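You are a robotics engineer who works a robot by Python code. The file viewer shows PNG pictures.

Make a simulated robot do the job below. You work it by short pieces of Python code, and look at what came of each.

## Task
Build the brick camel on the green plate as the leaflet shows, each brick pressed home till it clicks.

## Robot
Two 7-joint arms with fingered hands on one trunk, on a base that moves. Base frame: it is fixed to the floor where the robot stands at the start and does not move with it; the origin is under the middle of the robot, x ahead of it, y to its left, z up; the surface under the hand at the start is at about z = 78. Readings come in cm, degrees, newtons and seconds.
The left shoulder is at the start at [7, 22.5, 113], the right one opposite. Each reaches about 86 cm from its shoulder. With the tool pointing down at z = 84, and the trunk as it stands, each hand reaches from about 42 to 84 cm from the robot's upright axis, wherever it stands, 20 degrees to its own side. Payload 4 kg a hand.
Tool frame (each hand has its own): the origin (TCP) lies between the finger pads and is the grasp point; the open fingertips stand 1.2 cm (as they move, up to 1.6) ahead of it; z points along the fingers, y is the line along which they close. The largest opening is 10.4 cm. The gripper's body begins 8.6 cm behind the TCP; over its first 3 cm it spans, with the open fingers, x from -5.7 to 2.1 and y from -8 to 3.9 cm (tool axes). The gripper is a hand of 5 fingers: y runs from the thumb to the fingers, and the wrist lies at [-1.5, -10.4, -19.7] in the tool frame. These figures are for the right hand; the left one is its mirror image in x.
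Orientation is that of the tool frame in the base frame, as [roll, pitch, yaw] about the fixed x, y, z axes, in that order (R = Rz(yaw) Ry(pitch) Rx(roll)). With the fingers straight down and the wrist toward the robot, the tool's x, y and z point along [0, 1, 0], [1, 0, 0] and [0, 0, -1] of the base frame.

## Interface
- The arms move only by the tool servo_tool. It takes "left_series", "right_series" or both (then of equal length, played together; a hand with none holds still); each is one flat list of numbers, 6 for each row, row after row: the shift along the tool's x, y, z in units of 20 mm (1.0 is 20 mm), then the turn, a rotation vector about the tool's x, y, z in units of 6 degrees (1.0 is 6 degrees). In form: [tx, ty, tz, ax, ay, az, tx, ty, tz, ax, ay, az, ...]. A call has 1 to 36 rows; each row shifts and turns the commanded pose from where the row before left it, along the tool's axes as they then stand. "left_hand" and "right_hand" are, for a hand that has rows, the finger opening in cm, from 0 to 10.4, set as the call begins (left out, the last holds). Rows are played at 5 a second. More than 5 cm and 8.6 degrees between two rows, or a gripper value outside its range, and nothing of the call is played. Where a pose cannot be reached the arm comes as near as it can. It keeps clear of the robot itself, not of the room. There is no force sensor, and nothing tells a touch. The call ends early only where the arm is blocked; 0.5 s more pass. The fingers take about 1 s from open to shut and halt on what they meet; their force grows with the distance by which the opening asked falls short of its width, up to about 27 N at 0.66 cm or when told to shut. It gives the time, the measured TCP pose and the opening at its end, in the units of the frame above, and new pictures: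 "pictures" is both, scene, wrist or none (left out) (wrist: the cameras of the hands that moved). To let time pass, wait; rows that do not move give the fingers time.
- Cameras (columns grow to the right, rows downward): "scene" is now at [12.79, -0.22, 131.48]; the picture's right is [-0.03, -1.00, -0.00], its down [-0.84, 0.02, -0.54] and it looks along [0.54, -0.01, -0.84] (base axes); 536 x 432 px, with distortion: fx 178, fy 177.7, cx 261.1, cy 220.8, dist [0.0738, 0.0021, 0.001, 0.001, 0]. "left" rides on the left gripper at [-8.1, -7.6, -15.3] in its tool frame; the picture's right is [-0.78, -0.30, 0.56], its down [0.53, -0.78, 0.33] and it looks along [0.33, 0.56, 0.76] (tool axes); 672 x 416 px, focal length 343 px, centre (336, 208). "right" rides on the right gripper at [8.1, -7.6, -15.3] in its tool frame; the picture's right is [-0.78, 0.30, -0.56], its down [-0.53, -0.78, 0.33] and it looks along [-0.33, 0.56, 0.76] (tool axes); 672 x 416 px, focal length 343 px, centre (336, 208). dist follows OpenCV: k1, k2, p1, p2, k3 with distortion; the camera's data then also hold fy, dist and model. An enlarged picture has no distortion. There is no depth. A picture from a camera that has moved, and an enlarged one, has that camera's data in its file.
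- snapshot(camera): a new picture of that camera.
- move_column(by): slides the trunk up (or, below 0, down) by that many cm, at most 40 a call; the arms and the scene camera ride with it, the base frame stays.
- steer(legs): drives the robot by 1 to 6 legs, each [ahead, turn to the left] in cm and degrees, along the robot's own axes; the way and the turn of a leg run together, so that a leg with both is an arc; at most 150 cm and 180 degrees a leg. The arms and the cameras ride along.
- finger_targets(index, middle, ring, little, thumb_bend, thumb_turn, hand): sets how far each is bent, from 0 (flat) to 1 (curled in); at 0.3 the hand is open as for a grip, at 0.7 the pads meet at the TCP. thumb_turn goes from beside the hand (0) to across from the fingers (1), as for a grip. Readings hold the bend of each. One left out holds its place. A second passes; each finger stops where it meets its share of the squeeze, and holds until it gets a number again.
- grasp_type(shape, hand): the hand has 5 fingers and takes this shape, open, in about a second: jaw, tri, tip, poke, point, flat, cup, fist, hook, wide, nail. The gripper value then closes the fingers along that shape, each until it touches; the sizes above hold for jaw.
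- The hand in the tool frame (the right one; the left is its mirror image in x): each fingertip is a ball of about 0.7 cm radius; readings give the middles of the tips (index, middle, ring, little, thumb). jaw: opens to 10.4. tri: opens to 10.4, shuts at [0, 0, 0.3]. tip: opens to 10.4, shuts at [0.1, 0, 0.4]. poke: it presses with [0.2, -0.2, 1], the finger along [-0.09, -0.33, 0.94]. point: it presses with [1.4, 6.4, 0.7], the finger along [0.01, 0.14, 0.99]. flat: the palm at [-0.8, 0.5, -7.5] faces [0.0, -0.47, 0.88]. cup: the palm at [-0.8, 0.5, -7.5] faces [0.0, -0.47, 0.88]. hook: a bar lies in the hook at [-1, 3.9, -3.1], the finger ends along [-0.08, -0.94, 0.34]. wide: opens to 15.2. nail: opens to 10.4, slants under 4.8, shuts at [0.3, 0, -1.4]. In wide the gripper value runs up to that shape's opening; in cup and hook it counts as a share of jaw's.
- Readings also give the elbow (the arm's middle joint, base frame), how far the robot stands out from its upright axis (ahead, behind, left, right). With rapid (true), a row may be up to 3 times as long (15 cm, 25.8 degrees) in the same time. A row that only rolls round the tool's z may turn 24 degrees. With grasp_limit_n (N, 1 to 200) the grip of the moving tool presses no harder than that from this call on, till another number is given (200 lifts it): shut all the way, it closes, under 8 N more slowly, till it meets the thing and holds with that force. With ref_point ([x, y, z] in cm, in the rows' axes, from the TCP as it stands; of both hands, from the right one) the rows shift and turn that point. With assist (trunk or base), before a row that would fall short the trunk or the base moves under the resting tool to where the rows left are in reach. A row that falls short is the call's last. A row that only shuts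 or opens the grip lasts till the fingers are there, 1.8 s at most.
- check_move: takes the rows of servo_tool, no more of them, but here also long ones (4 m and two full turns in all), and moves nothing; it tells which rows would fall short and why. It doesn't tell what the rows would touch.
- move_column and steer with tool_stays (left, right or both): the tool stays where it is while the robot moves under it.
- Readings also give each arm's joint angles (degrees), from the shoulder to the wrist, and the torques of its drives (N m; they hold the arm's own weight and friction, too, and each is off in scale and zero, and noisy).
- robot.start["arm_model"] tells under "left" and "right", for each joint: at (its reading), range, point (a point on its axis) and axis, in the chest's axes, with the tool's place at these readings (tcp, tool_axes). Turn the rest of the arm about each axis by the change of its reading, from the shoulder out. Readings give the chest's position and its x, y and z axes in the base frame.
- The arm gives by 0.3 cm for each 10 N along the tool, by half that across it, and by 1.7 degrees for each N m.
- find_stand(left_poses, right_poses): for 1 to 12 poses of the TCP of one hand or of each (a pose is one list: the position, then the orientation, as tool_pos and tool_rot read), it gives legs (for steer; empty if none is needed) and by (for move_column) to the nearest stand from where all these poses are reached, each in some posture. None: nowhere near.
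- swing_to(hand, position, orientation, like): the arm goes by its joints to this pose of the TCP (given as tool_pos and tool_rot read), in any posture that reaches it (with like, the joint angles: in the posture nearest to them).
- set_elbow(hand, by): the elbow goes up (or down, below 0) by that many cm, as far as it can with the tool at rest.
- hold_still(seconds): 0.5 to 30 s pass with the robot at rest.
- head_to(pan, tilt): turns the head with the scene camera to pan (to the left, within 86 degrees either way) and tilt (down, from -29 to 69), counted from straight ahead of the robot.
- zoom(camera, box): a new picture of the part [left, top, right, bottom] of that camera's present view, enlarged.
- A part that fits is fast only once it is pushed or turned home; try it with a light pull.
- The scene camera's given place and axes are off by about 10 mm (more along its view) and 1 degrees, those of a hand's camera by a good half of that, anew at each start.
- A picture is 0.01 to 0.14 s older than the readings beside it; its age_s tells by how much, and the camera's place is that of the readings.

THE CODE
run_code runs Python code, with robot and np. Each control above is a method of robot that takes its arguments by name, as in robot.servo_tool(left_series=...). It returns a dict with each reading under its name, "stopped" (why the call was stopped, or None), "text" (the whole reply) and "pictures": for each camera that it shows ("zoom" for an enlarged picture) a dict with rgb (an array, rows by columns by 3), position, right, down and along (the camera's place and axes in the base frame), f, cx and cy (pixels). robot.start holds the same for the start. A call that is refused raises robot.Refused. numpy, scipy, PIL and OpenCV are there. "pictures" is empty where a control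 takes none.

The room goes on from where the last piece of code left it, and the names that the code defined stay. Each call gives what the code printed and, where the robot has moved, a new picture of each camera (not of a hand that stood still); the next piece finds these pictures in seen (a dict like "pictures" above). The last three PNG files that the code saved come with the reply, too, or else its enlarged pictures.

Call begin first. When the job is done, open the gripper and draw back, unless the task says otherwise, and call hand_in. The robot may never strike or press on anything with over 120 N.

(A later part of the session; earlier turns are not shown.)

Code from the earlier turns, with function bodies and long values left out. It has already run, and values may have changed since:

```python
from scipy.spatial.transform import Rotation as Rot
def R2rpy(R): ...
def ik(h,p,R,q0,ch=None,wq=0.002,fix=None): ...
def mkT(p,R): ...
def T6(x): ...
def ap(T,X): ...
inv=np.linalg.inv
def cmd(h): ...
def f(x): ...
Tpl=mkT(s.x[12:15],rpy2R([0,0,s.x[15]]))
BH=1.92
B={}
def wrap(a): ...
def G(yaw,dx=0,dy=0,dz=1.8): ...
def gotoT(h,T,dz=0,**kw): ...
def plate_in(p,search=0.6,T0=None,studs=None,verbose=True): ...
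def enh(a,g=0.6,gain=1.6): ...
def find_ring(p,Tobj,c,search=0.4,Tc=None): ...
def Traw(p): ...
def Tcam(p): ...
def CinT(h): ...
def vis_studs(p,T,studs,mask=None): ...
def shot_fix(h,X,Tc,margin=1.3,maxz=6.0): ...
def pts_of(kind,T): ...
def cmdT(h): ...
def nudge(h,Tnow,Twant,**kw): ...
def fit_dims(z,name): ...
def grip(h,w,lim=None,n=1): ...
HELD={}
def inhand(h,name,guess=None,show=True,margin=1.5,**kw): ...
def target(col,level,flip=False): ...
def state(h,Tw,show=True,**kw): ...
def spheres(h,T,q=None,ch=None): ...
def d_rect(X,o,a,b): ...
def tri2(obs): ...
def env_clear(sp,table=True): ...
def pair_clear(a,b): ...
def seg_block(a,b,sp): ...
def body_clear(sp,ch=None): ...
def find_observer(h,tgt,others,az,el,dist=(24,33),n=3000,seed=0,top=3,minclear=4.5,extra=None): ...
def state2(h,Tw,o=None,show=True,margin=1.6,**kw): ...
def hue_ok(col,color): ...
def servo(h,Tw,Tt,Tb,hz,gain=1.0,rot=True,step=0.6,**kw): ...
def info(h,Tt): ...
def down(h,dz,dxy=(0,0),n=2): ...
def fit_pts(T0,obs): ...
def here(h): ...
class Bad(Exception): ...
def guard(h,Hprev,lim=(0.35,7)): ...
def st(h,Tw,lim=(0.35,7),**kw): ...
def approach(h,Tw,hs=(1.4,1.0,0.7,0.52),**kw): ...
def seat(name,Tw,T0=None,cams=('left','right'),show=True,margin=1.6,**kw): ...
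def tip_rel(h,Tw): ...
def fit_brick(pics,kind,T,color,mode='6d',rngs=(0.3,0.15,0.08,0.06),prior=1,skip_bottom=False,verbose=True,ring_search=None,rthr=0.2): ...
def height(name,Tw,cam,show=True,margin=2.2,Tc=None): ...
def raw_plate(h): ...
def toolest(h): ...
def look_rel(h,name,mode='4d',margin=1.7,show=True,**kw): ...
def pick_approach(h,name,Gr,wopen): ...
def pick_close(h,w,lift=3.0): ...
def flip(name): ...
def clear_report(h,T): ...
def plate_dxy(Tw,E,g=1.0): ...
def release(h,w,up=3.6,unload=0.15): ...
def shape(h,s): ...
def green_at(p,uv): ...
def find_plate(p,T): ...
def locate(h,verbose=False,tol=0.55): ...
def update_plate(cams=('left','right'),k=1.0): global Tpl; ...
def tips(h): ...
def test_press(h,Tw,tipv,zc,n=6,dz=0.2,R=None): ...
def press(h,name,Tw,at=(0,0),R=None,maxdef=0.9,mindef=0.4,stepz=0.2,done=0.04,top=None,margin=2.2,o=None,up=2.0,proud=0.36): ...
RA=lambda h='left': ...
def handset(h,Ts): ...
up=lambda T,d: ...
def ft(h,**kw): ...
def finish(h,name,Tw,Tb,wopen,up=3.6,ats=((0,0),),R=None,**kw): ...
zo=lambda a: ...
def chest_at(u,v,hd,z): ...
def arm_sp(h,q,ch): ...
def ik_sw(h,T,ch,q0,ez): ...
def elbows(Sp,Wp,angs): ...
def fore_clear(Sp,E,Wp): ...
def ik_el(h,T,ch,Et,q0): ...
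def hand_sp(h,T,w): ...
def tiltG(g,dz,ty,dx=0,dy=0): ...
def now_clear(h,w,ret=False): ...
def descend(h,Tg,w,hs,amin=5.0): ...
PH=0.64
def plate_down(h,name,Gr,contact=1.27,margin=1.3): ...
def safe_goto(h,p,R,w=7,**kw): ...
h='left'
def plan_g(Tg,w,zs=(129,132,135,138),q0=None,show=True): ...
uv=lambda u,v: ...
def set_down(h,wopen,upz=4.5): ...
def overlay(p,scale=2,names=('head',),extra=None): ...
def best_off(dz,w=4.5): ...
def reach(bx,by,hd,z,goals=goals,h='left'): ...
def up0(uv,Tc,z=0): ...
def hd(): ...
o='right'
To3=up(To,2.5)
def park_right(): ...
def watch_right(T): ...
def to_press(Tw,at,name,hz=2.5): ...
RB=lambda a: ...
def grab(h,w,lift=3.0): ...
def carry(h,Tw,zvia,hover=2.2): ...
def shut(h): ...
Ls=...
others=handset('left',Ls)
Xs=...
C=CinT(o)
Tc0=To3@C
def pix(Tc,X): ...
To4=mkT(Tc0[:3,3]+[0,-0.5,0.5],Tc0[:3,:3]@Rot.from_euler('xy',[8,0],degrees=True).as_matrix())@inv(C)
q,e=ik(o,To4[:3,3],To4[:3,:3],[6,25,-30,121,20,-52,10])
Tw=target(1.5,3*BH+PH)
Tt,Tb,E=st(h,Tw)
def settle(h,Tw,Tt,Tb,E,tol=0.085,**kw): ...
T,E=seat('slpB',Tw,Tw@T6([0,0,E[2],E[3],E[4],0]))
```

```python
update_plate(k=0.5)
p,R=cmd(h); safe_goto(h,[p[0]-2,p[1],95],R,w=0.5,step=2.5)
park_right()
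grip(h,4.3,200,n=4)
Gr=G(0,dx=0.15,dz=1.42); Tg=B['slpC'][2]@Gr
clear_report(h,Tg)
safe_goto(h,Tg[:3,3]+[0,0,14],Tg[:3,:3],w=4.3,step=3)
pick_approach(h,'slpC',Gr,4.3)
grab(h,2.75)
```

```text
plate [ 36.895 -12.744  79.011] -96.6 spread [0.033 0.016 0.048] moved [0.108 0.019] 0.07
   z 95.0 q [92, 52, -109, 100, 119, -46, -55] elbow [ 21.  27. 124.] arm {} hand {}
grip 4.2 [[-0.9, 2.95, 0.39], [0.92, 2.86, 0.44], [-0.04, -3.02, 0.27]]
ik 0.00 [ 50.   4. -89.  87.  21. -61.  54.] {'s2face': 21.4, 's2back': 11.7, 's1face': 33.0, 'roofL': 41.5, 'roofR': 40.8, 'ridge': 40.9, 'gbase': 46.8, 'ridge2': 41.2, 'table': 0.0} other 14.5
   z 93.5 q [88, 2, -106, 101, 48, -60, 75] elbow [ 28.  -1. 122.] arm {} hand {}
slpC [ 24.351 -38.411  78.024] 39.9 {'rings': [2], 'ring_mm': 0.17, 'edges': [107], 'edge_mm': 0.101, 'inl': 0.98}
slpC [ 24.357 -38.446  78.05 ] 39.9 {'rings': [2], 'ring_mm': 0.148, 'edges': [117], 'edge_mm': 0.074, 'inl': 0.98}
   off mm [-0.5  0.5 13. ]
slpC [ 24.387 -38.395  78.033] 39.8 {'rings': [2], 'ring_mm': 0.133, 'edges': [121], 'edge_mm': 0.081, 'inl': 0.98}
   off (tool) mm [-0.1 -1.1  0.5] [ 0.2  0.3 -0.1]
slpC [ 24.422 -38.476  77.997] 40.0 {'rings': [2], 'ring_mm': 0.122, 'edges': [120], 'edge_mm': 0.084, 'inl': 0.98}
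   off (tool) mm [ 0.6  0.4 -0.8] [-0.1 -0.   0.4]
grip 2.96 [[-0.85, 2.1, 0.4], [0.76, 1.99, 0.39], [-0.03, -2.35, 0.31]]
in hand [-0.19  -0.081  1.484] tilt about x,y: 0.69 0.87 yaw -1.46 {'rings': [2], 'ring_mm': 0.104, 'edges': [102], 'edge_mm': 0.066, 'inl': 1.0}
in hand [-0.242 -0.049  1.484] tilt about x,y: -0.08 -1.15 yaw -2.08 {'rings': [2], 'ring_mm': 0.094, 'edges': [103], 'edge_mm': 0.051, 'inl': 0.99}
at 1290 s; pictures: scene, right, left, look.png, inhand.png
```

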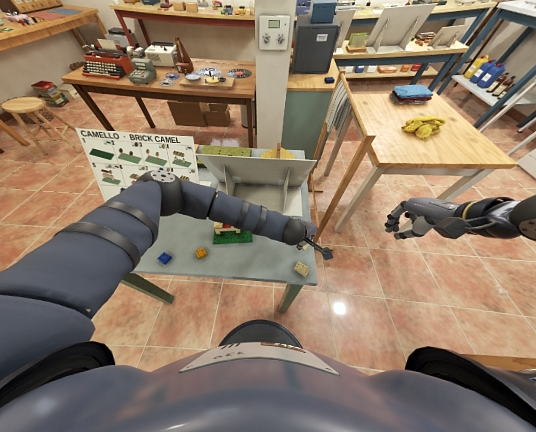

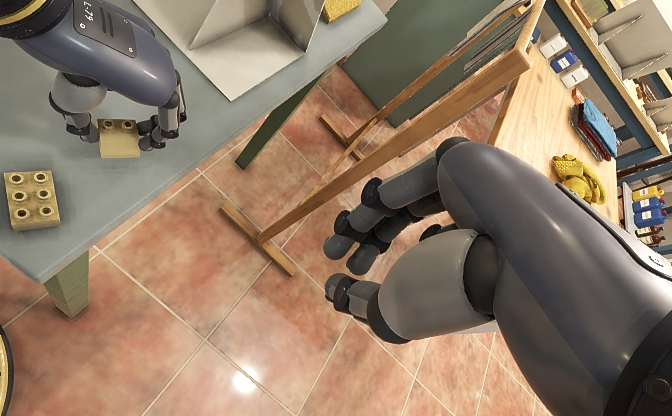

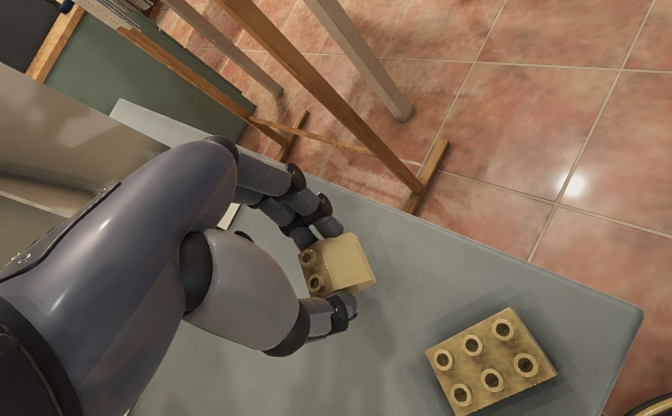

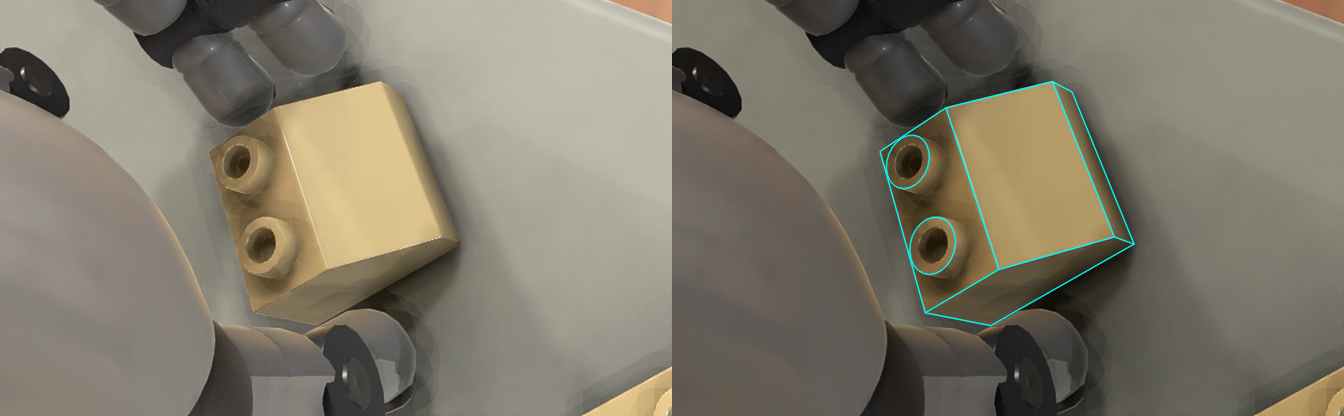

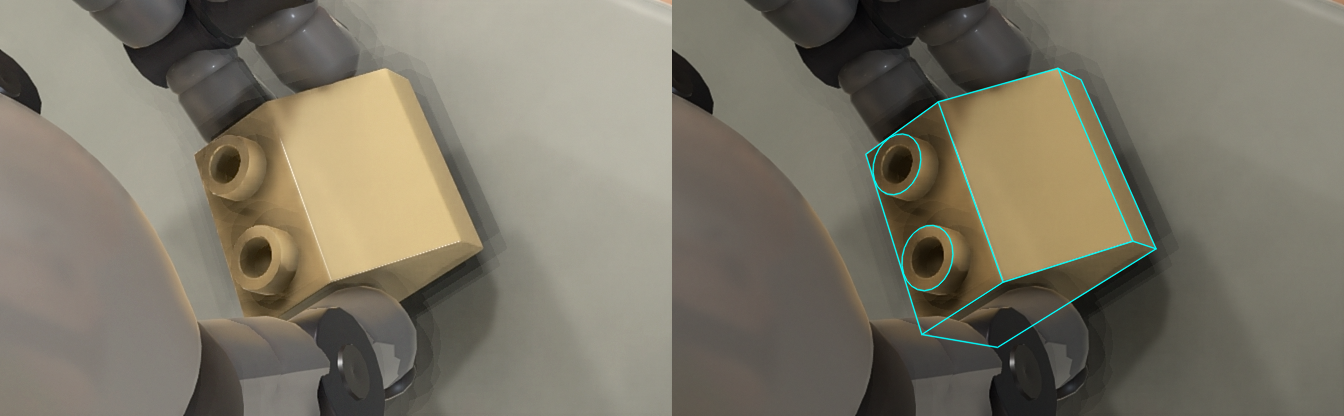

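```python
Tw=target(3.5,3*BH+PH,flip=True)
Two=Tw@T6([-0.2,0,0,0,0,0])
carry(h,Two,93,3.2)
watch_right(To4)
update_plate(k=0.5); Tw=target(3.5,3*BH+PH,flip=True); Two=Tw@T6([-0.2,0,0,0,0,0])
Tt,Tb,E=approach(h,Two,hs=(2.6,2.2))
print(E)
```

```text
z 93.1 q [86, 2, -106, 100, 47, -60, 74] elbow [ 27.  -1. 121.] arm {} hand {}
   z 93.0 q [91, 41, -111, 118, 41, -71, 94] elbow [ 25.  21. 123.] arm {} hand {}
in hand [-0.179 -0.021  1.565] tilt about x,y: 0.99 1.36 yaw -2.22 {'rings': [2], 'ring_mm': 0.069, 'edges': [101], 'edge_mm': 0.036, 'inl': 0.97}
   z 89.7 q [86, 41, -112, 116, 35, -67, 96] elbow [ 24.  21. 121.] arm {} hand {}
plate [ 36.83  -12.626  79.033] -96.59 spread [0.003 0.012 0.004] moved [-0.011  0.127] 0.05
vs seat mm [-1.85  2.37 31.53] deg [-0.58  0.51  0.18] | in hand [-0.21 -0.1   1.55] 0.3 0.5 -2.4 {'rings': [2, 2], 'ring_mm': 0.113, 'edges': [101, 96], 'edge_mm': 0.078, 'inl': 0.96}
vs seat mm [ 0.46 -0.54 27.04] deg [-0.9   0.55  0.54] | in hand [-0.19 -0.11  1.52] -0.5 0.4 -2.7 {'rings': [2, 2], 'ring_mm': 0.1, 'edges': [100, 92], 'edge_mm': 0.072, 'inl': 0.98}
vs seat mm [-0.03  1.27 22.94] deg [ 1.26 -0.54 -0.23] | in hand [-0.19 -0.13  1.51] 0.9 0.8 -2.5 {'rings': [2, 2], 'ring_mm': 0.142, 'edges': [102, 92], 'edge_mm': 0.074, 'inl': 0.95}
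[-0.003  0.127  2.294  1.262 -0.539 -0.225]
at 1306 s; pictures: scene, right, left, state.png
```

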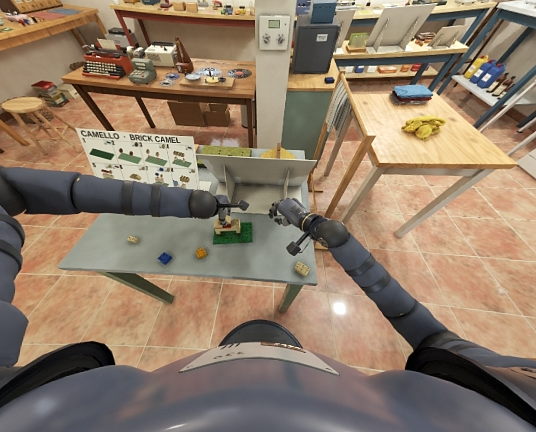

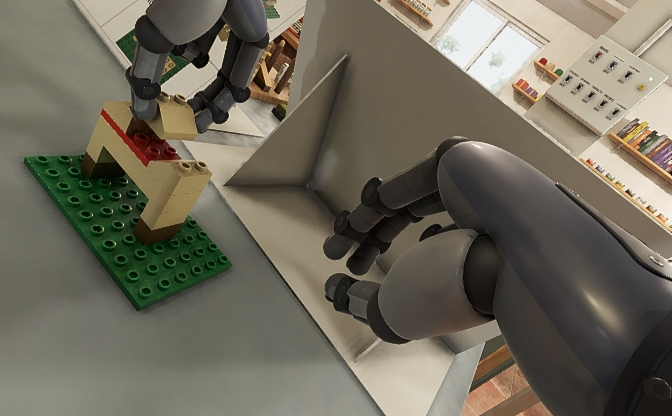

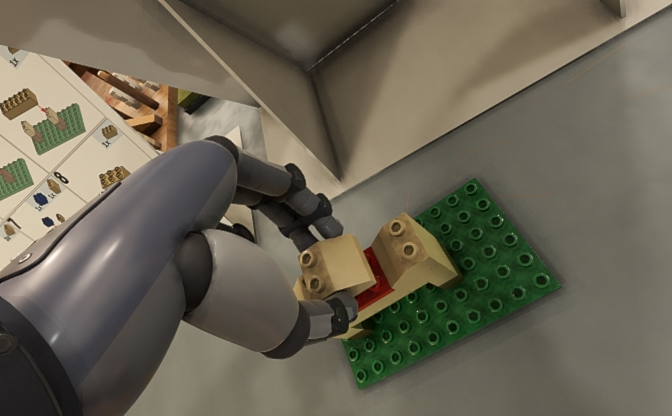

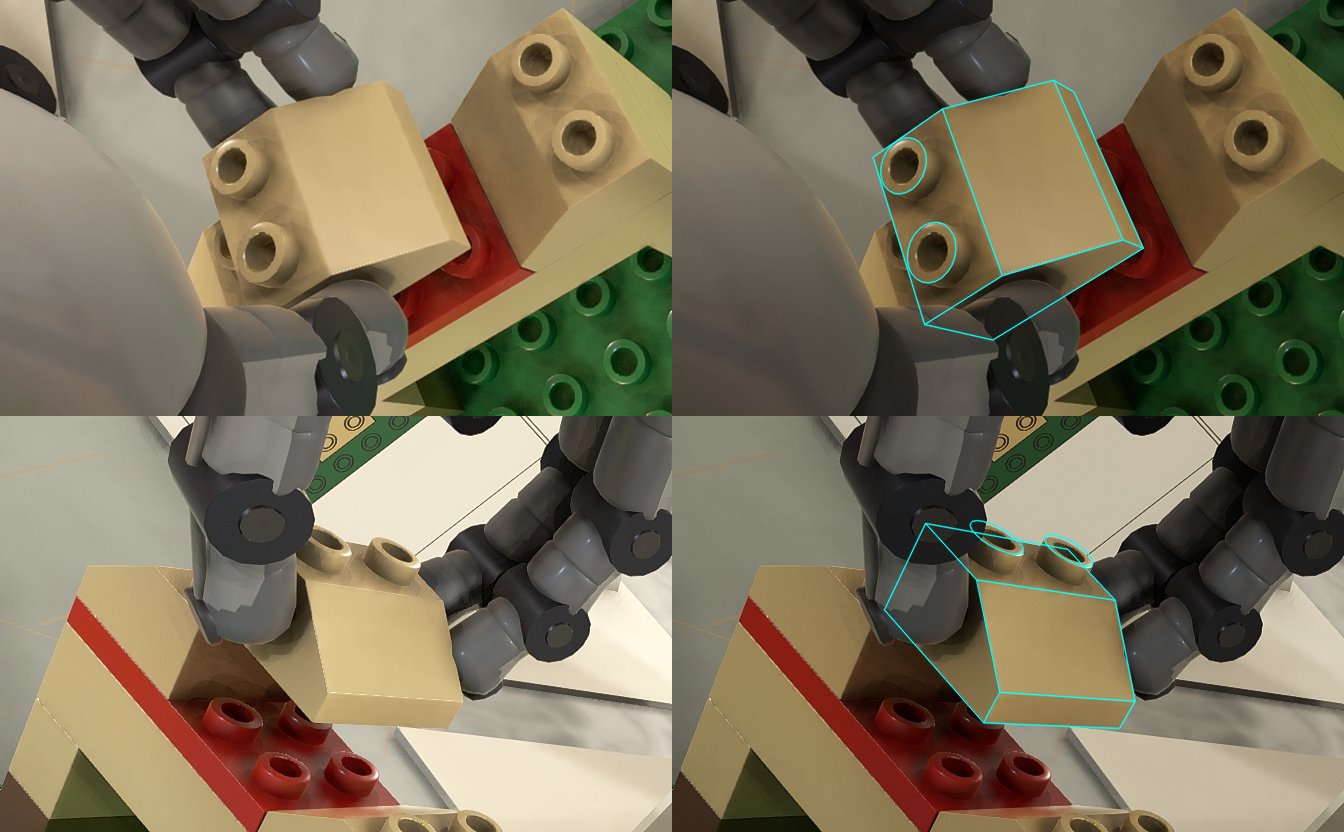

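```python
for hz in (1.5,0.85):
    servo(h,Two,Tt,Tb,hz,gain=1.0,rot=False); Tt,Tb,E=st(h,Two)
Twb=Tw@T6([-0.02,0,0,0,0,0])
servo(h,Twb,Tt,Tb,0.66,gain=0.8); Tt,Tb,E=st(h,Twb)
Tt,Tb,E=settle(h,Twb,Tt,Tb,E)
```

```text
vs seat mm [ 0.48 -0.36 13.06] deg [ 1.37  0.09 -0.16] | in hand [-0.21 -0.11  1.58] 1.0 0.2 -2.5 {'rings': [2, 2], 'ring_mm': 0.109, 'edges': [100, 92], 'edge_mm': 0.055, 'inl': 0.95}
vs seat mm [ 1.3  -0.74  8.05] deg [ 0.6  -2.03 -0.48] | in hand [-0.16 -0.13  1.57] 0.3 2.4 -2.2 {'rings': [2, 2], 'ring_mm': 0.147, 'edges': [100, 95], 'edge_mm': 0.07, 'inl': 0.94}
vs seat mm [-0.22  0.25  7.11] deg [-0.16 -0.64 -0.4 ] | in hand [-0.16 -0.13  1.57] 0.2 2.4 -2.2 {'rings': [2, 2], 'ring_mm': 0.147, 'edges': [102, 97], 'edge_mm': 0.069, 'inl': 0.94}
vs seat mm [-0.1   0.23  4.01] deg [-0.17 -0.26 -0.19] | in hand [-0.15 -0.16  1.53] 0.2 2.0 -2.4 {'rings': [2, 2], 'ring_mm': 0.141, 'edges': [101, 96], 'edge_mm': 0.065, 'inl': 0.93}
vs seat mm [-0.07  0.17  3.99] deg [-0.19 -0.27 -0.22] | in hand [-0.16 -0.16  1.53] 0.1 2.1 -2.3 {'rings': [2, 2], 'ring_mm': 0.141, 'edges': [100, 96], 'edge_mm': 0.061, 'inl': 0.95}
vs seat mm [-0.09  0.19  3.94] deg [-0.3  -0.01 -0.14] | in hand [-0.16 -0.15  1.36] 0.0 1.8 -2.4 {'rings': [2, 2], 'ring_mm': 0.154, 'edges': [101, 95], 'edge_mm': 0.06, 'inl': 0.96}
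   tool-cmd mm [-1.4   1.   -0.05] [-0.45  0.15 -0.01] tq [12.71, 1.74, 5.0, 3.11, -0.57, -0.18, -0.06] w 2.64
at 1315 s; pictures: scene, left, state.png
```

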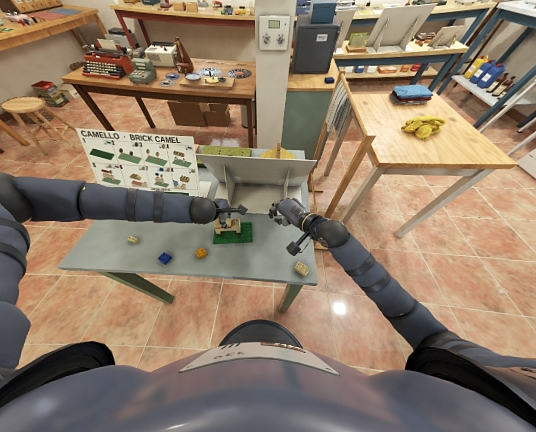

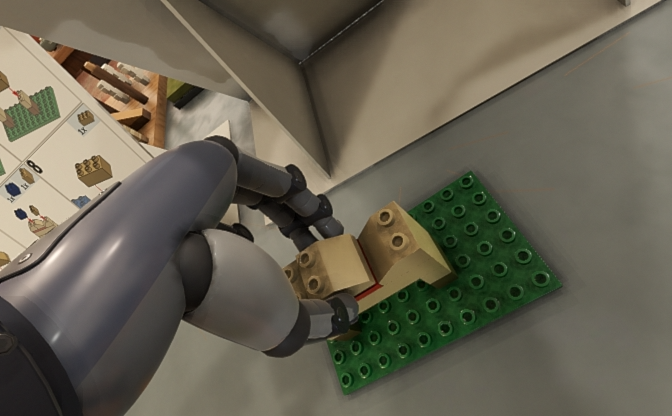

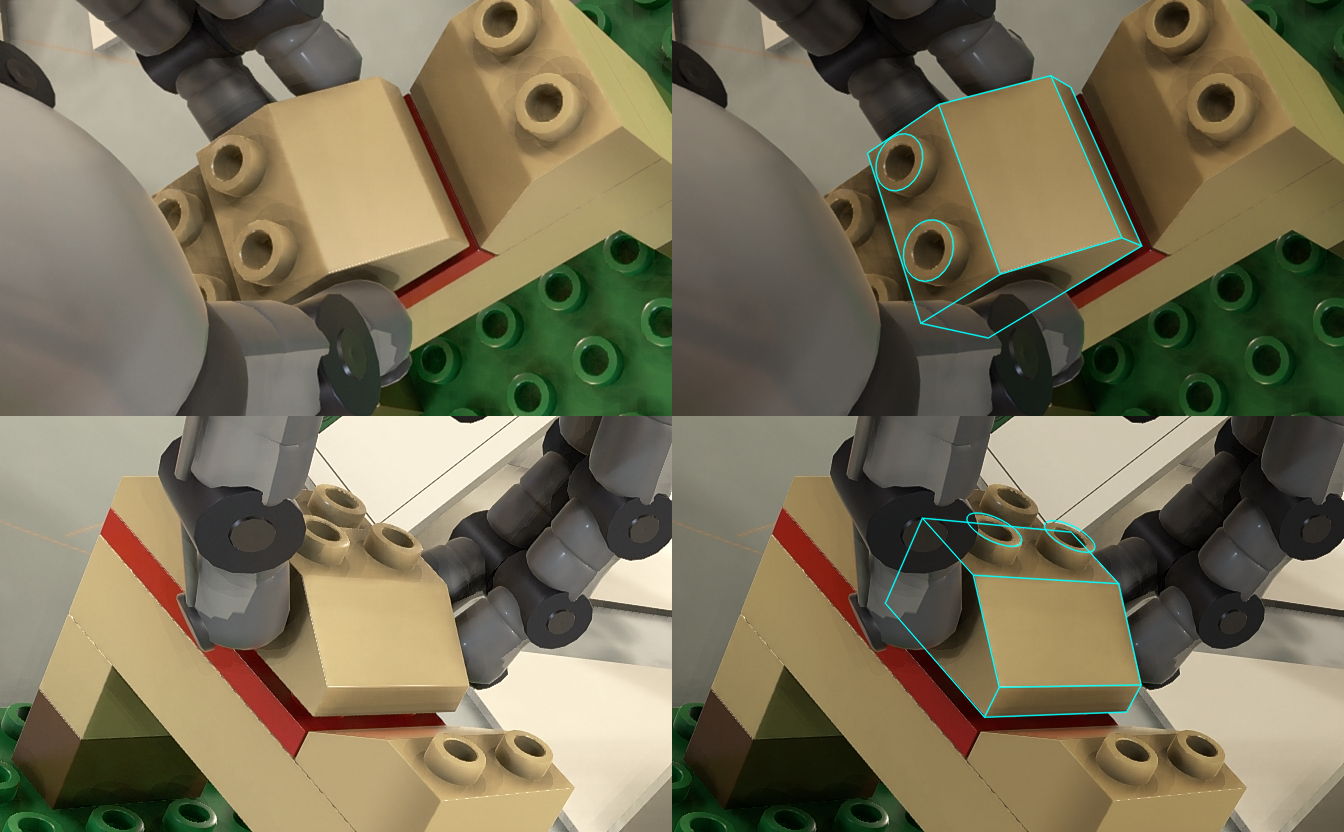

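```python
release(h,4.3,up=4.0,unload=0.08)
T,E=seat('slpC',Tw,Tb,show=False)
if np.hypot(*E[:2])>0.12 or np.abs(E[3:]).max()>5: raise Bad('shifted')
shut(h)
to_press(Tw,(0.62,0),'slpC',hz=1.5)
E=press(h,'slpC',Tw,at=(0.62,0),R=RB(0),maxdef=1.2,done=0.06)
T,E=seat('slpC',Tw,Tw@T6([0,0,E[2],E[3],E[4],0]))
```

```text
grip 3.96 [[-0.9, 2.88, 0.4], [0.86, 2.89, 0.4], [0.04, -3.05, 0.39]]
slpC vs seat mm [-0.51  0.42  4.09] deg [-0.33  0.07 -0.03] {'rings': [2, 2], 'ring_mm': 0.136, 'edges': [106, 110], 'edge_mm': 0.067, 'inl': 0.97}
grip 1.4 [[-0.95, 1.51, 0.39], [0.88, 1.5, 0.38], [-0.04, -1.51, 0.29]]
grip 0.01 [[-0.9, 0.41, 0.43], [0.87, 0.39, 0.45], [-0.04, -0.32, 0.21]]
ik 0.00 [ 63.  45. -74.  90. 101. -63. -50.] {'s2face': 9.8, 's2back': 7.7, 's1face': 17.7, 'roofL': 40.2, 'roofR': 41.0, 'ridge': 39.9, 'gbase': 37.5, 'ridge2': 40.0, 'table': 10.9} other 11.8
   z 90.6 q [84, 46, -105, 90, 121, -48, -58] elbow [ 23.  23. 121.] arm {'s2face': 11.7, 's2back': 11.7} hand {}
tip [ 0.58 -0.06  2.79] give 0.7 dtq 0.4   slpC proud mm 3.78 tilt [-0.17 -0.36] {'rings': [1], 'ring_mm': 0.971, 'edges': [112], 'edge_mm': 0.077, 'inl': 0.95}
tip [ 0.64 -0.08  2.68] give 1.6 dtq -1.2   slpC proud mm 3.71 tilt [1.37 1.27] {'rings': [0], 'ring_mm': None, 'edges': [114], 'edge_mm': 0.066, 'inl': 0.89}
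tip [ 0.58 -0.08  2.63] give 3.0 dtq -1.4   slpC proud mm 3.48 tilt [1.76 1.46] {'rings': [0], 'ring_mm': None, 'edges': [110], 'edge_mm': 0.074, 'inl': 0.91}
tip [ 0.58 -0.07  2.5 ] give 3.8 dtq -2.5   slpC proud mm 3.19 tilt [2.64 1.48] {'rings': [0], 'ring_mm': None, 'edges': [110], 'edge_mm': 0.087, 'inl': 0.9}
tip [ 0.53 -0.13  2.45] give 5.3 dtq -4.5   slpC proud mm 2.53 tilt [3.92 1.6 ] {'rings': [0], 'ring_mm': None, 'edges': [114], 'edge_mm': 0.076, 'inl': 0.85}
tip [ 0.51 -0.13  2.33] give 6.1 dtq -5.0   slpC proud mm 1.52 tilt [3.16 1.5 ] {'rings': [0], 'ring_mm': None, 'edges': [111], 'edge_mm': 0.061, 'inl': 0.9}
tip [ 0.47 -0.14  2.29] give 7.7 dtq -5.2   slpC proud mm 1.36 tilt [3.28 1.02] {'rings': [0], 'ring_mm': None, 'edges': [110], 'edge_mm': 0.085, 'inl': 0.91}
tip [ 0.43 -0.1   2.23] give 9.0 dtq -6.6   slpC proud mm 0.98 tilt [2.03 0.37] {'rings': [0], 'ring_mm': None, 'edges': [109], 'edge_mm': 0.093, 'inl': 0.9}
tip [ 0.37 -0.08  2.2 ] give 10.7 dtq -7.1   slpC proud mm 0.54 tilt [ 1.86 -0.69] {'rings': [0], 'ring_mm': None, 'edges': [112], 'edge_mm': 0.11, 'inl': 0.77}
tip [ 0.35 -0.07  2.17] give 12.4 dtq -8.0   slpC proud mm 0.44 tilt [ 0.8  -0.93] {'rings': [0], 'ring_mm': None, 'edges': [113], 'edge_mm': 0.131, 'inl': 0.8}
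slpC vs seat mm [-0.04 -0.25  0.2 ] deg [ 0.58  0.22 -0.2 ] {'rings': [2, 2], 'ring_mm': 0.078, 'edges': [94, 112], 'edge_mm': 0.12, 'inl': 0.9}
at 1352 s; pictures: scene, left, state.png
```

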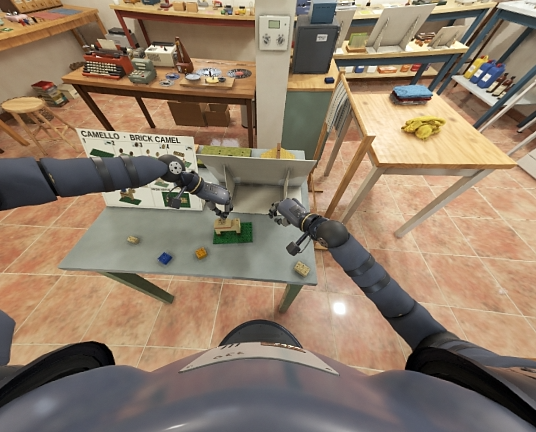

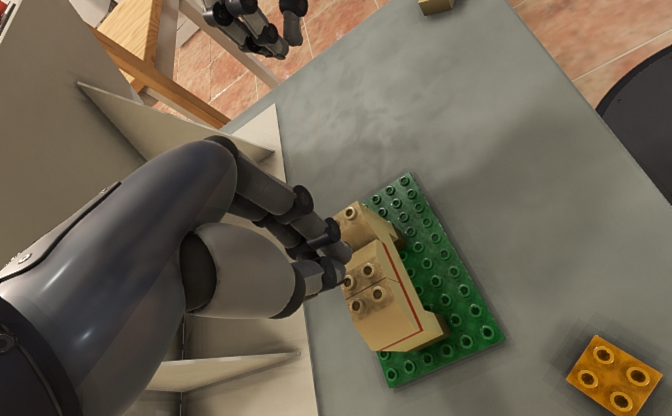

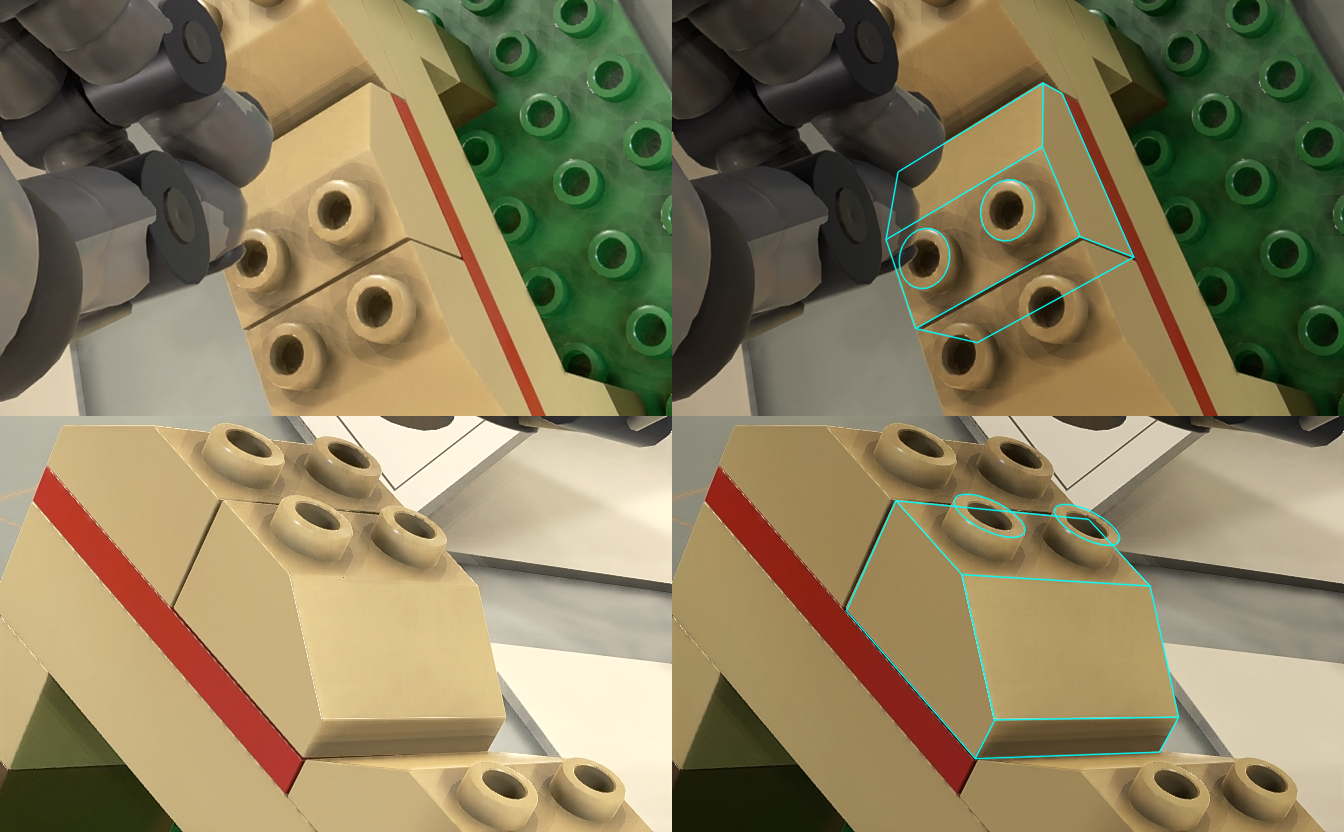

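```python
E=press(h,'slpC',Tw,at=(0.62,0.05),R=RB(5),maxdef=1.0,mindef=0.75,done=0.06,proud=0.05)
T,E=seat('slpC',Tw,Tw@T6([0,0,E[2],E[3],E[4],0]))
```

```text
tip [0.64 0.07 2.38] give 0.0 dtq -0.6   slpC proud mm 0.46 tilt [ 0.43 -0.81] {'rings': [1], 'ring_mm': 0.411, 'edges': [111], 'edge_mm': 0.132, 'inl': 0.88}
tip [0.61 0.09 2.35] give 1.7 dtq -1.7   slpC proud mm 0.42 tilt [ 0.4  -0.72] {'rings': [1], 'ring_mm': 0.467, 'edges': [111], 'edge_mm': 0.125, 'inl': 0.85}
tip [0.55 0.12 2.28] give 3.0 dtq -3.0   slpC proud mm 0.22 tilt [ 0.15 -0.36] {'rings': [0], 'ring_mm': None, 'edges': [115], 'edge_mm': 0.108, 'inl': 0.9}
tip [0.5  0.11 2.23] give 4.5 dtq -4.4   slpC proud mm 0.22 tilt [ 0.07 -0.54] {'rings': [0], 'ring_mm': None, 'edges': [115], 'edge_mm': 0.117, 'inl': 0.85}
tip [0.49 0.12 2.22] give 6.3 dtq -5.3   slpC proud mm 0.19 tilt [ 0.21 -0.39] {'rings': [0], 'ring_mm': None, 'edges': [115], 'edge_mm': 0.101, 'inl': 0.86}
tip [0.46 0.11 2.18] give 8.0 dtq -6.4   slpC proud mm 0.14 tilt [ 0.34 -0.27] {'rings': [0], 'ring_mm': None, 'edges': [114], 'edge_mm': 0.085, 'inl': 0.87}
slpC vs seat mm [-0.08 -0.22  0.16] deg [-0.12  0.34 -0.25] {'rings': [2, 2], 'ring_mm': 0.073, 'edges': [94, 109], 'edge_mm': 0.11, 'inl': 0.91}
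at 1378 s; pictures: scene, left, state.png
```

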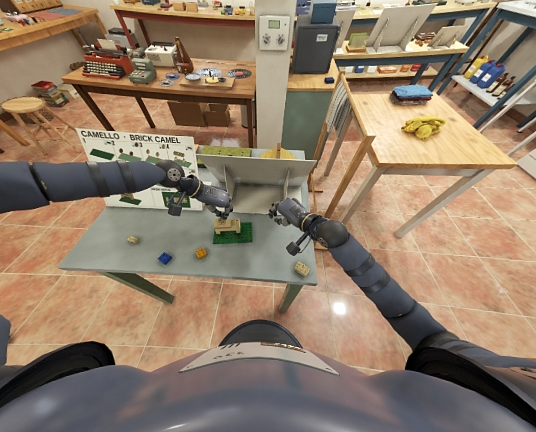

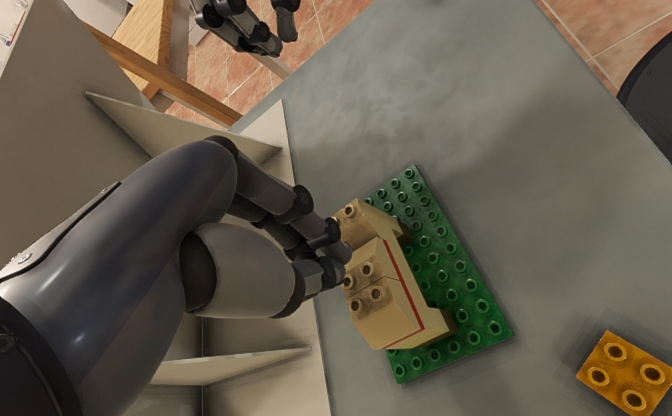

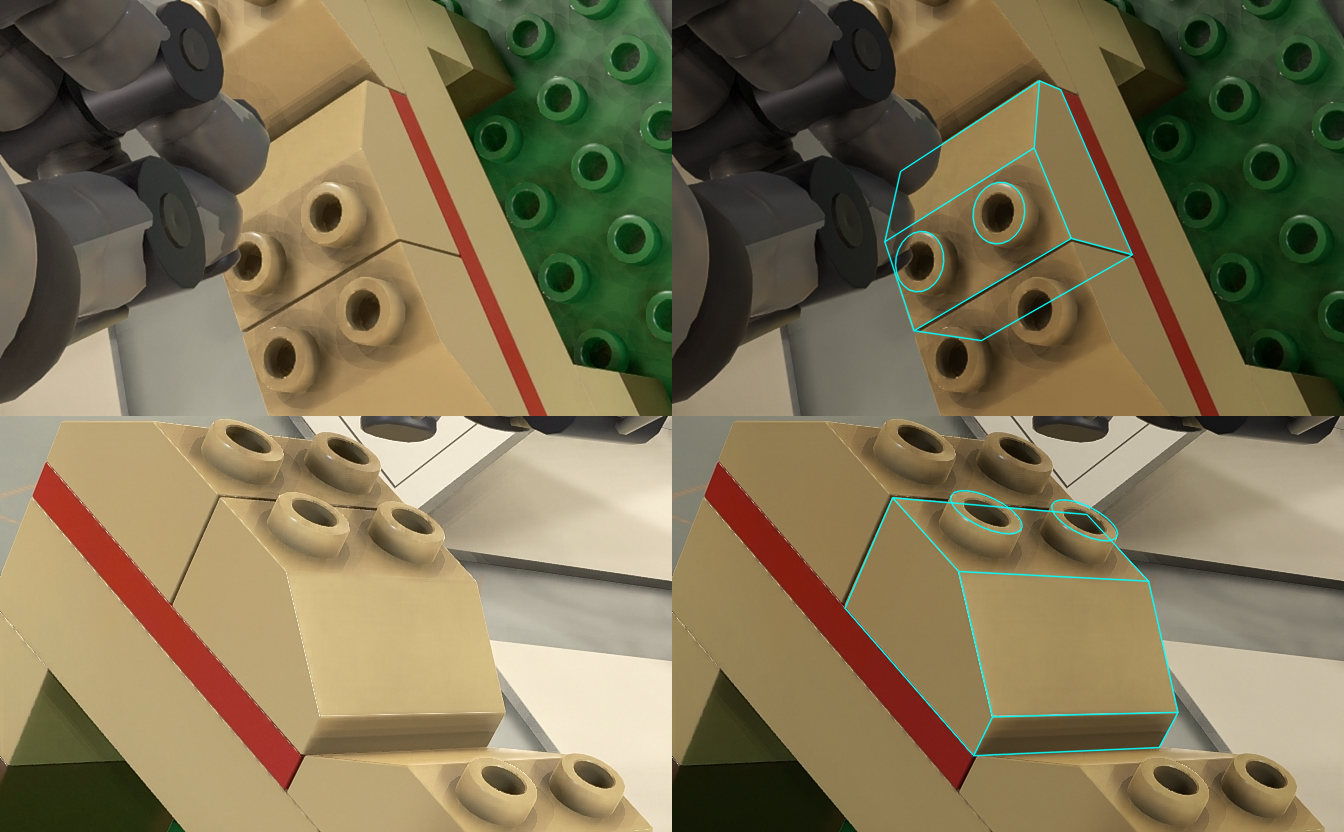

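```python
update_plate(k=0.5)
p,R=cmd(h); safe_goto(h,[p[0]-1,p[1]+5,96],R,w=0.5,step=2.5)
grip(h,3.2,200,n=4)
flip('tanB'); Gr=G(90,dz=1.6); Tg=B['tanB'][2]@Gr; print(R2rpy(Tg[:3,:3])); clear_report(h,Tg)
safe_goto(h,Tg[:3,3]+[0,0,11],Tg[:3,:3],w=3.2,step=3)
pick_approach(h,'tanB',Gr,3.2)
```

```text
plate [ 36.867 -12.735  78.952] -96.74 spread [0.062 0.02  0.093] moved [ 0.032 -0.045] -0.13
   z 95.9 q [93, 58, -107, 104, 115, -46, -55] elbow [ 19.  29. 124.] arm {} hand {}
grip 3.22 [[-0.95, 2.27, 0.41], [0.92, 2.31, 0.39], [0.05, -2.31, 0.33]]
[180.      0.     60.946]
ik 0.00 [  72.   78. -114.   82.  130.  -15.  -48.] {'s2face': 33.3, 's2back': 27.4, 's1face': 12.5, 'roofL': 61.9, 'roofR': 68.9, 'ridge': 68.1, 'gbase': 43.1, 'ridge2': 68.6, 'table': 0.2} other 42.0
   z 90.5 q [84, 89, -108, 93, 104, -31, -24] elbow [  4.  38. 123.] arm {} hand {}
tanB [40.101 25.71  78.001] -28.8 {'rings': [2], 'ring_mm': 0.128, 'edges': [78], 'edge_mm': 0.037, 'inl': 1.0}
tanB [40.149 25.709 78.046] -28.7 {'rings': [2], 'ring_mm': 0.104, 'edges': [91], 'edge_mm': 0.064, 'inl': 1.0}
   off mm [-0.8  1.2 13.7]
tanB [40.128 25.7   77.984] -28.8 {'rings': [2], 'ring_mm': 0.096, 'edges': [93], 'edge_mm': 0.074, 'inl': 1.0}
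   off (tool) mm [-0.5  0.3 -1. ] [ 0.  -0.  -0.1]
at 1391 s; pictures: scene, left, look.png
```

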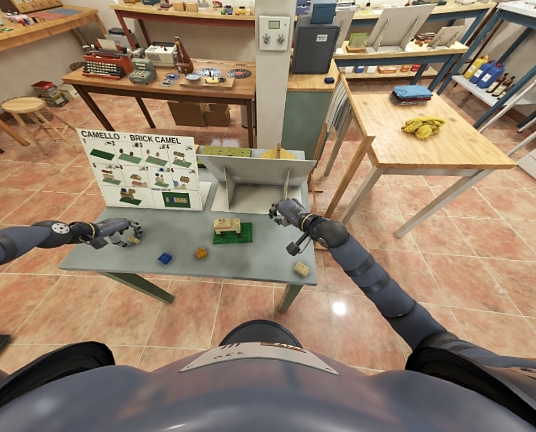

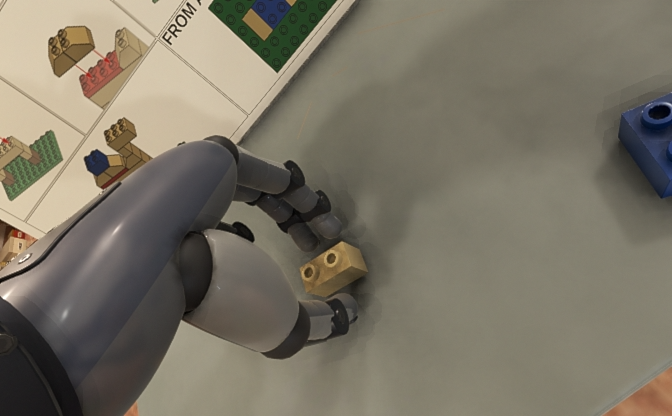

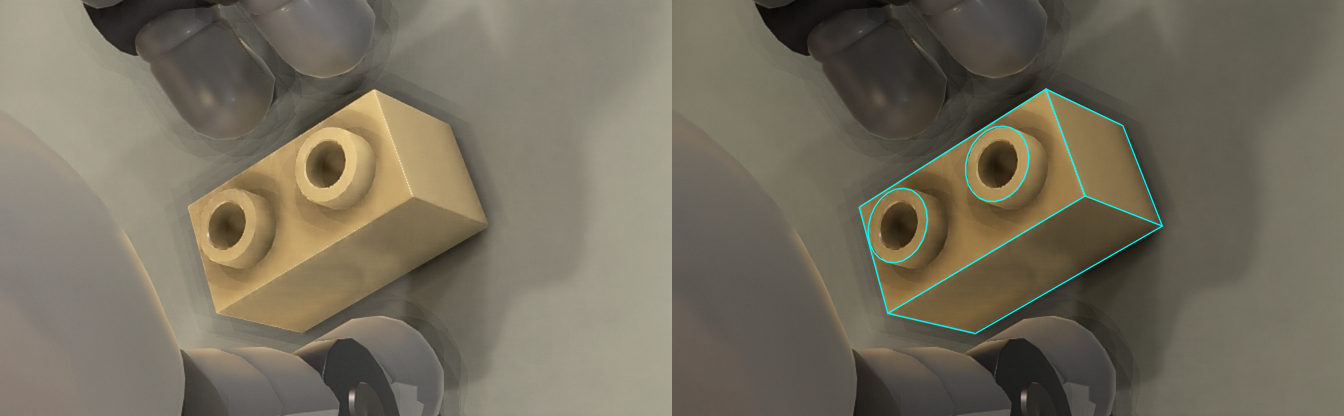

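```python
grab(h,1.22)
Tw=target(6,4*BH); clear_report(h,Tw@inv(HELD[h][1]))
carry(h,Tw,94,2.4)
update_plate(k=0.5); Tw=target(6,4*BH)
Tt,Tb,E=approach(h,Tw,hs=(1.5,0.95,0.62))
```

```text
grip 1.17 [[-0.79, 1.3, 0.4], [0.88, 1.3, 0.46], [0.02, -1.37, 0.33]]
in hand [ 0.09  -0.063  1.712] tilt about x,y: 0.25 1.07 yaw 89.56 {'rings': [2], 'ring_mm': 0.014, 'edges': [68], 'edge_mm': 0.03, 'inl': 0.96}
in hand [ 0.105 -0.02   1.805] tilt about x,y: -1.03 1.14 yaw 90.43 {'rings': [2], 'ring_mm': 0.11, 'edges': [68], 'edge_mm': 0.06, 'inl': 0.99}
ik 0.00 [  81.   39. -105.   89.  112.  -42.  -49.] {'s2face': 9.9, 's2back': 7.1, 's1face': 19.4, 'roofL': 37.9, 'roofR': 38.2, 'ridge': 37.3, 'gbase': 36.4, 'ridge2': 37.3, 'table': 8.7} other 6.9
   z 94.0 q [82, 91, -99, 96, 101, -37, -20] elbow [  3.  38. 123.] arm {} hand {}
   z 94.1 q [86, 41, -100, 94, 111, -48, -44] elbow [ 25.  21. 121.] arm {} hand {}
in hand [ 0.105 -0.064  1.821] tilt about x,y: 0.61 0.76 yaw 90.40 {'rings': [2], 'ring_mm': 0.024, 'edges': [70], 'edge_mm': 0.049, 'inl': 1.0}
   z 90.5 q [80, 41, -100, 92, 110, -45, -48] elbow [ 24.  21. 119.] arm {} hand {}
plate [ 36.95  -12.664  79.092] -96.7 spread [0.023 0.057 0.047] moved [0.099 0.048] -0.02
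vs seat mm [-1.66 -2.29 23.89] deg [0.08 0.24 0.14] | in hand [ 0.13 -0.05  1.87] 0.8 0.8 90.3 {'rings': [2, 1], 'ring_mm': 0.034, 'edges': [68, 57], 'edge_mm': 0.077, 'inl': 0.94}
vs seat mm [ 2.02  0.44 14.77] deg [-0.03 -0.17  0.2 ] | in hand [ 0.13 -0.05  1.87] 0.9 0.8 90.2 {'rings': [2, 2], 'ring_mm': 0.024, 'edges': [69, 53], 'edge_mm': 0.061, 'inl': 0.96}
vs seat mm [-0.89  0.44 10.94] deg [-0.21 -0.17 -0.46] | in hand [ 0.12 -0.05  1.88] 0.9 0.7 90.3 {'rings': [2, 1], 'ring_mm': 0.048, 'edges': [70, 56], 'edge_mm': 0.067, 'inl': 0.91}
vs seat mm [0.17 0.74 6.05] deg [-0.19 -0.31 -0.43] | in hand [ 0.12 -0.05  1.87] 0.8 0.8 90.3 {'rings': [2, 2], 'ring_mm': 0.045, 'edges': [69, 55], 'edge_mm': 0.062, 'inl': 0.94}
at 1409 s; pictures: scene, left, inhand.png, state.png
```

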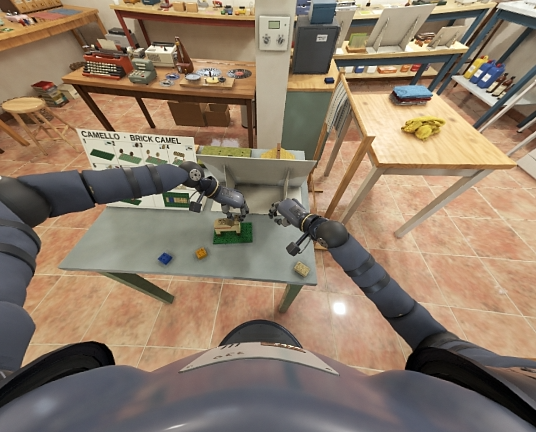

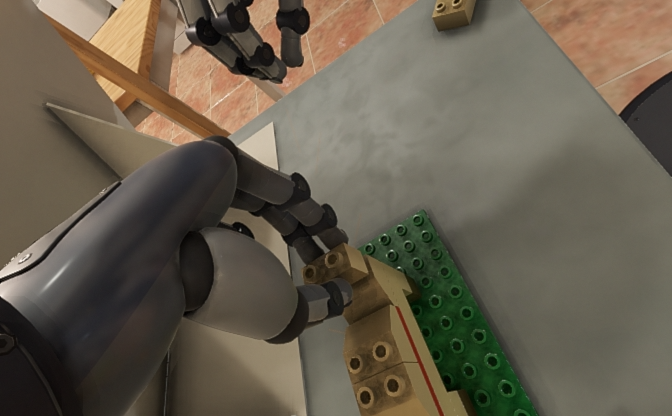

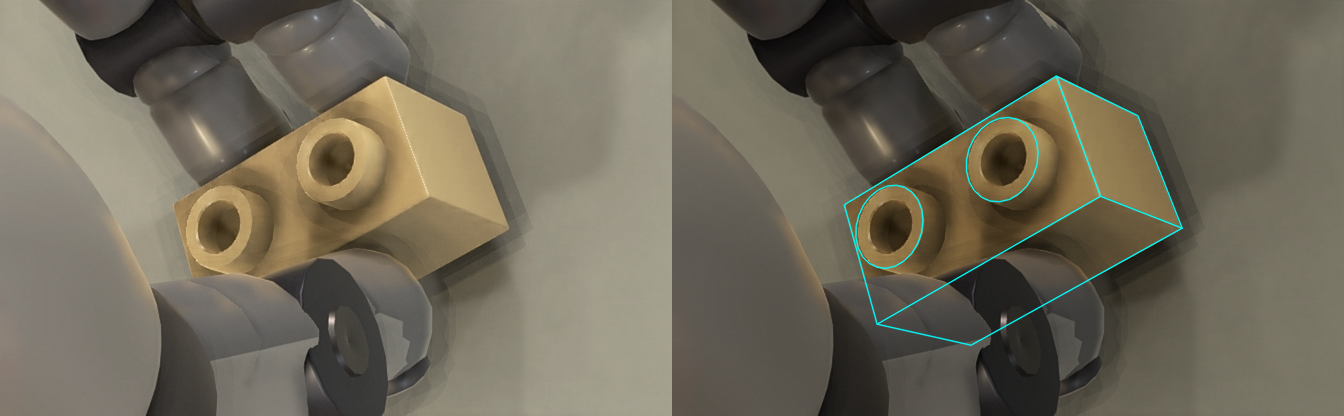

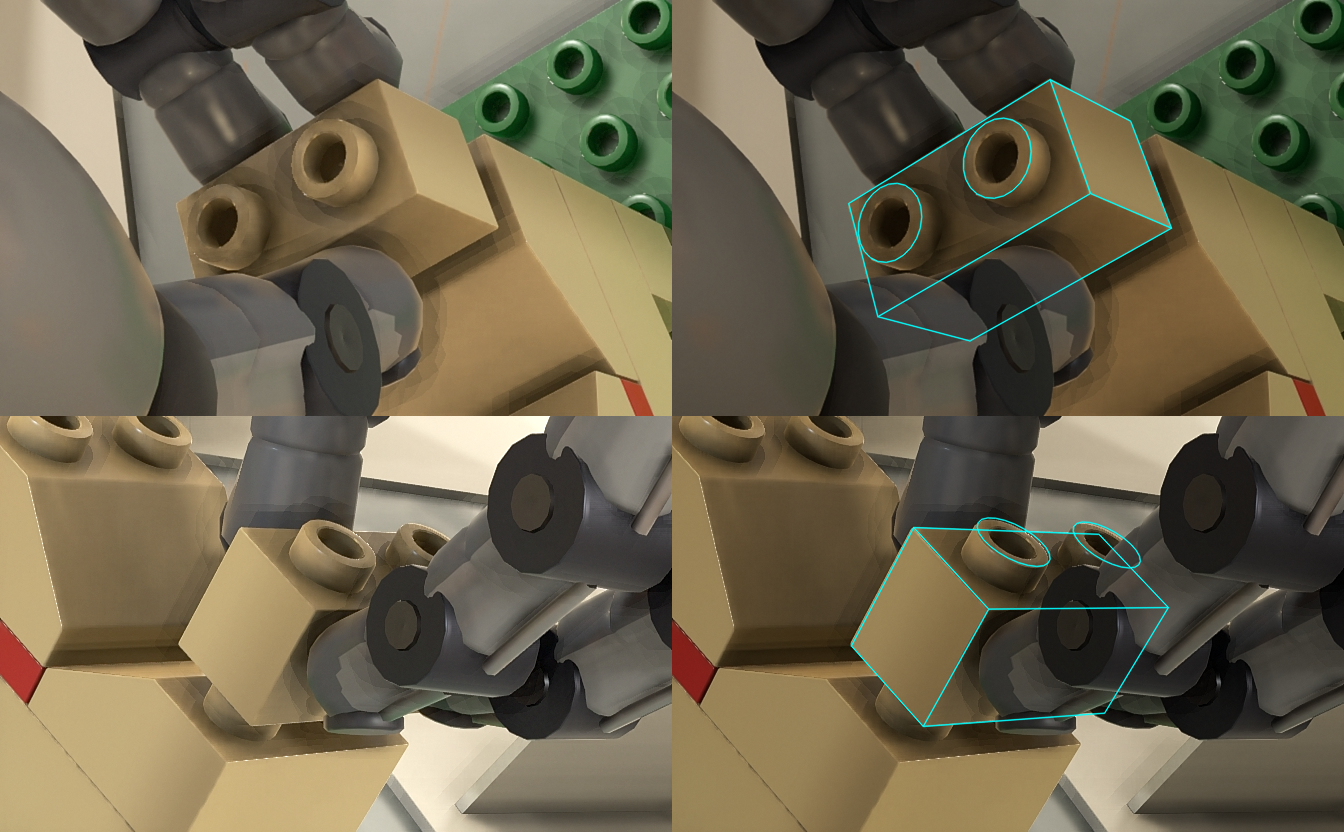

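```python
Tt,Tb,E=settle(h,Tw,Tt,Tb,E)
release(h,2.8,up=3.6,unload=0.05)
T,E=seat('tanB',Tw,Tb)
```

```text
vs seat mm [-0.19  0.76  5.92] deg [-0.17  0.12  0.11] | in hand [ 0.12 -0.05  1.87] 0.8 0.7 90.2 {'rings': [2, 2], 'ring_mm': 0.019, 'edges': [69, 57], 'edge_mm': 0.07, 'inl': 0.98}
vs seat mm [-0.35 -0.66  5.5 ] deg [-0.22  0.03 -0.11] | in hand [ 0.12 -0.05  1.87] 0.7 0.8 90.5 {'rings': [2, 2], 'ring_mm': 0.111, 'edges': [69, 56], 'edge_mm': 0.083, 'inl': 0.9}
vs seat mm [ 0.86 -0.57  6.17] deg [-0.14  0.11 -0.  ] | in hand [ 0.12 -0.05  1.87] 0.8 0.8 90.4 {'rings': [2, 2], 'ring_mm': 0.077, 'edges': [69, 55], 'edge_mm': 0.089, 'inl': 0.93}
vs seat mm [0.1  0.25 6.04] deg [ 0.13 -0.36  0.11] | in hand [ 0.12 -0.05  1.87] 0.8 0.8 90.2 {'rings': [2, 2], 'ring_mm': 0.044, 'edges': [69, 55], 'edge_mm': 0.072, 'inl': 0.98}
vs seat mm [0.21 0.59 4.52] deg [ 0.12 -0.29 -0.  ] | in hand [ 0.12 -0.05  1.87] 0.8 0.8 90.4 {'rings': [2, 2], 'ring_mm': 0.078, 'edges': [70, 56], 'edge_mm': 0.077, 'inl': 0.94}
vs seat mm [-0.18  0.58  3.42] deg [ 0.75 -0.1  -0.2 ] | in hand [ 0.14 -0.06  1.86] 0.9 1.4 90.7 {'rings': [2, 2], 'ring_mm': 0.064, 'edges': [69, 55], 'edge_mm': 0.064, 'inl': 0.94}
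vs seat mm [-0.22  0.64  3.13] deg [ 0.18  0.24 -0.23] | in hand [ 0.13 -0.07  1.81] 1.3 0.9 90.7 {'rings': [2, 2], 'ring_mm': 0.069, 'edges': [69, 57], 'edge_mm': 0.079, 'inl': 0.9}
vs seat mm [-0.26  0.63  2.9 ] deg [-0.06 -1.8  -0.18] | in hand [0.13 0.01 1.78] -0.7 0.6 90.7 {'rings': [2, 2], 'ring_mm': 0.042, 'edges': [69, 55], 'edge_mm': 0.072, 'inl': 0.91}
   tool-cmd mm [0.41 0.71 2.98] [-0.51 -0.43 -0.1 ] tq [14.5, 2.58, 5.42, 2.9, 0.21, 0.08, -0.03] w 1.09
grip 2.55 [[-0.97, 2.08, 0.45], [0.93, 2.13, 0.39], [0.03, -2.36, 0.38]]
tanB vs seat mm [ 0.17 -0.17  3.41] deg [ 0.21 -1.71  0.01] {'rings': [2, 2], 'ring_mm': 0.034, 'edges': [71, 91], 'edge_mm': 0.069, 'inl': 0.98}
at 1423 s; pictures: scene, left, state.png
```

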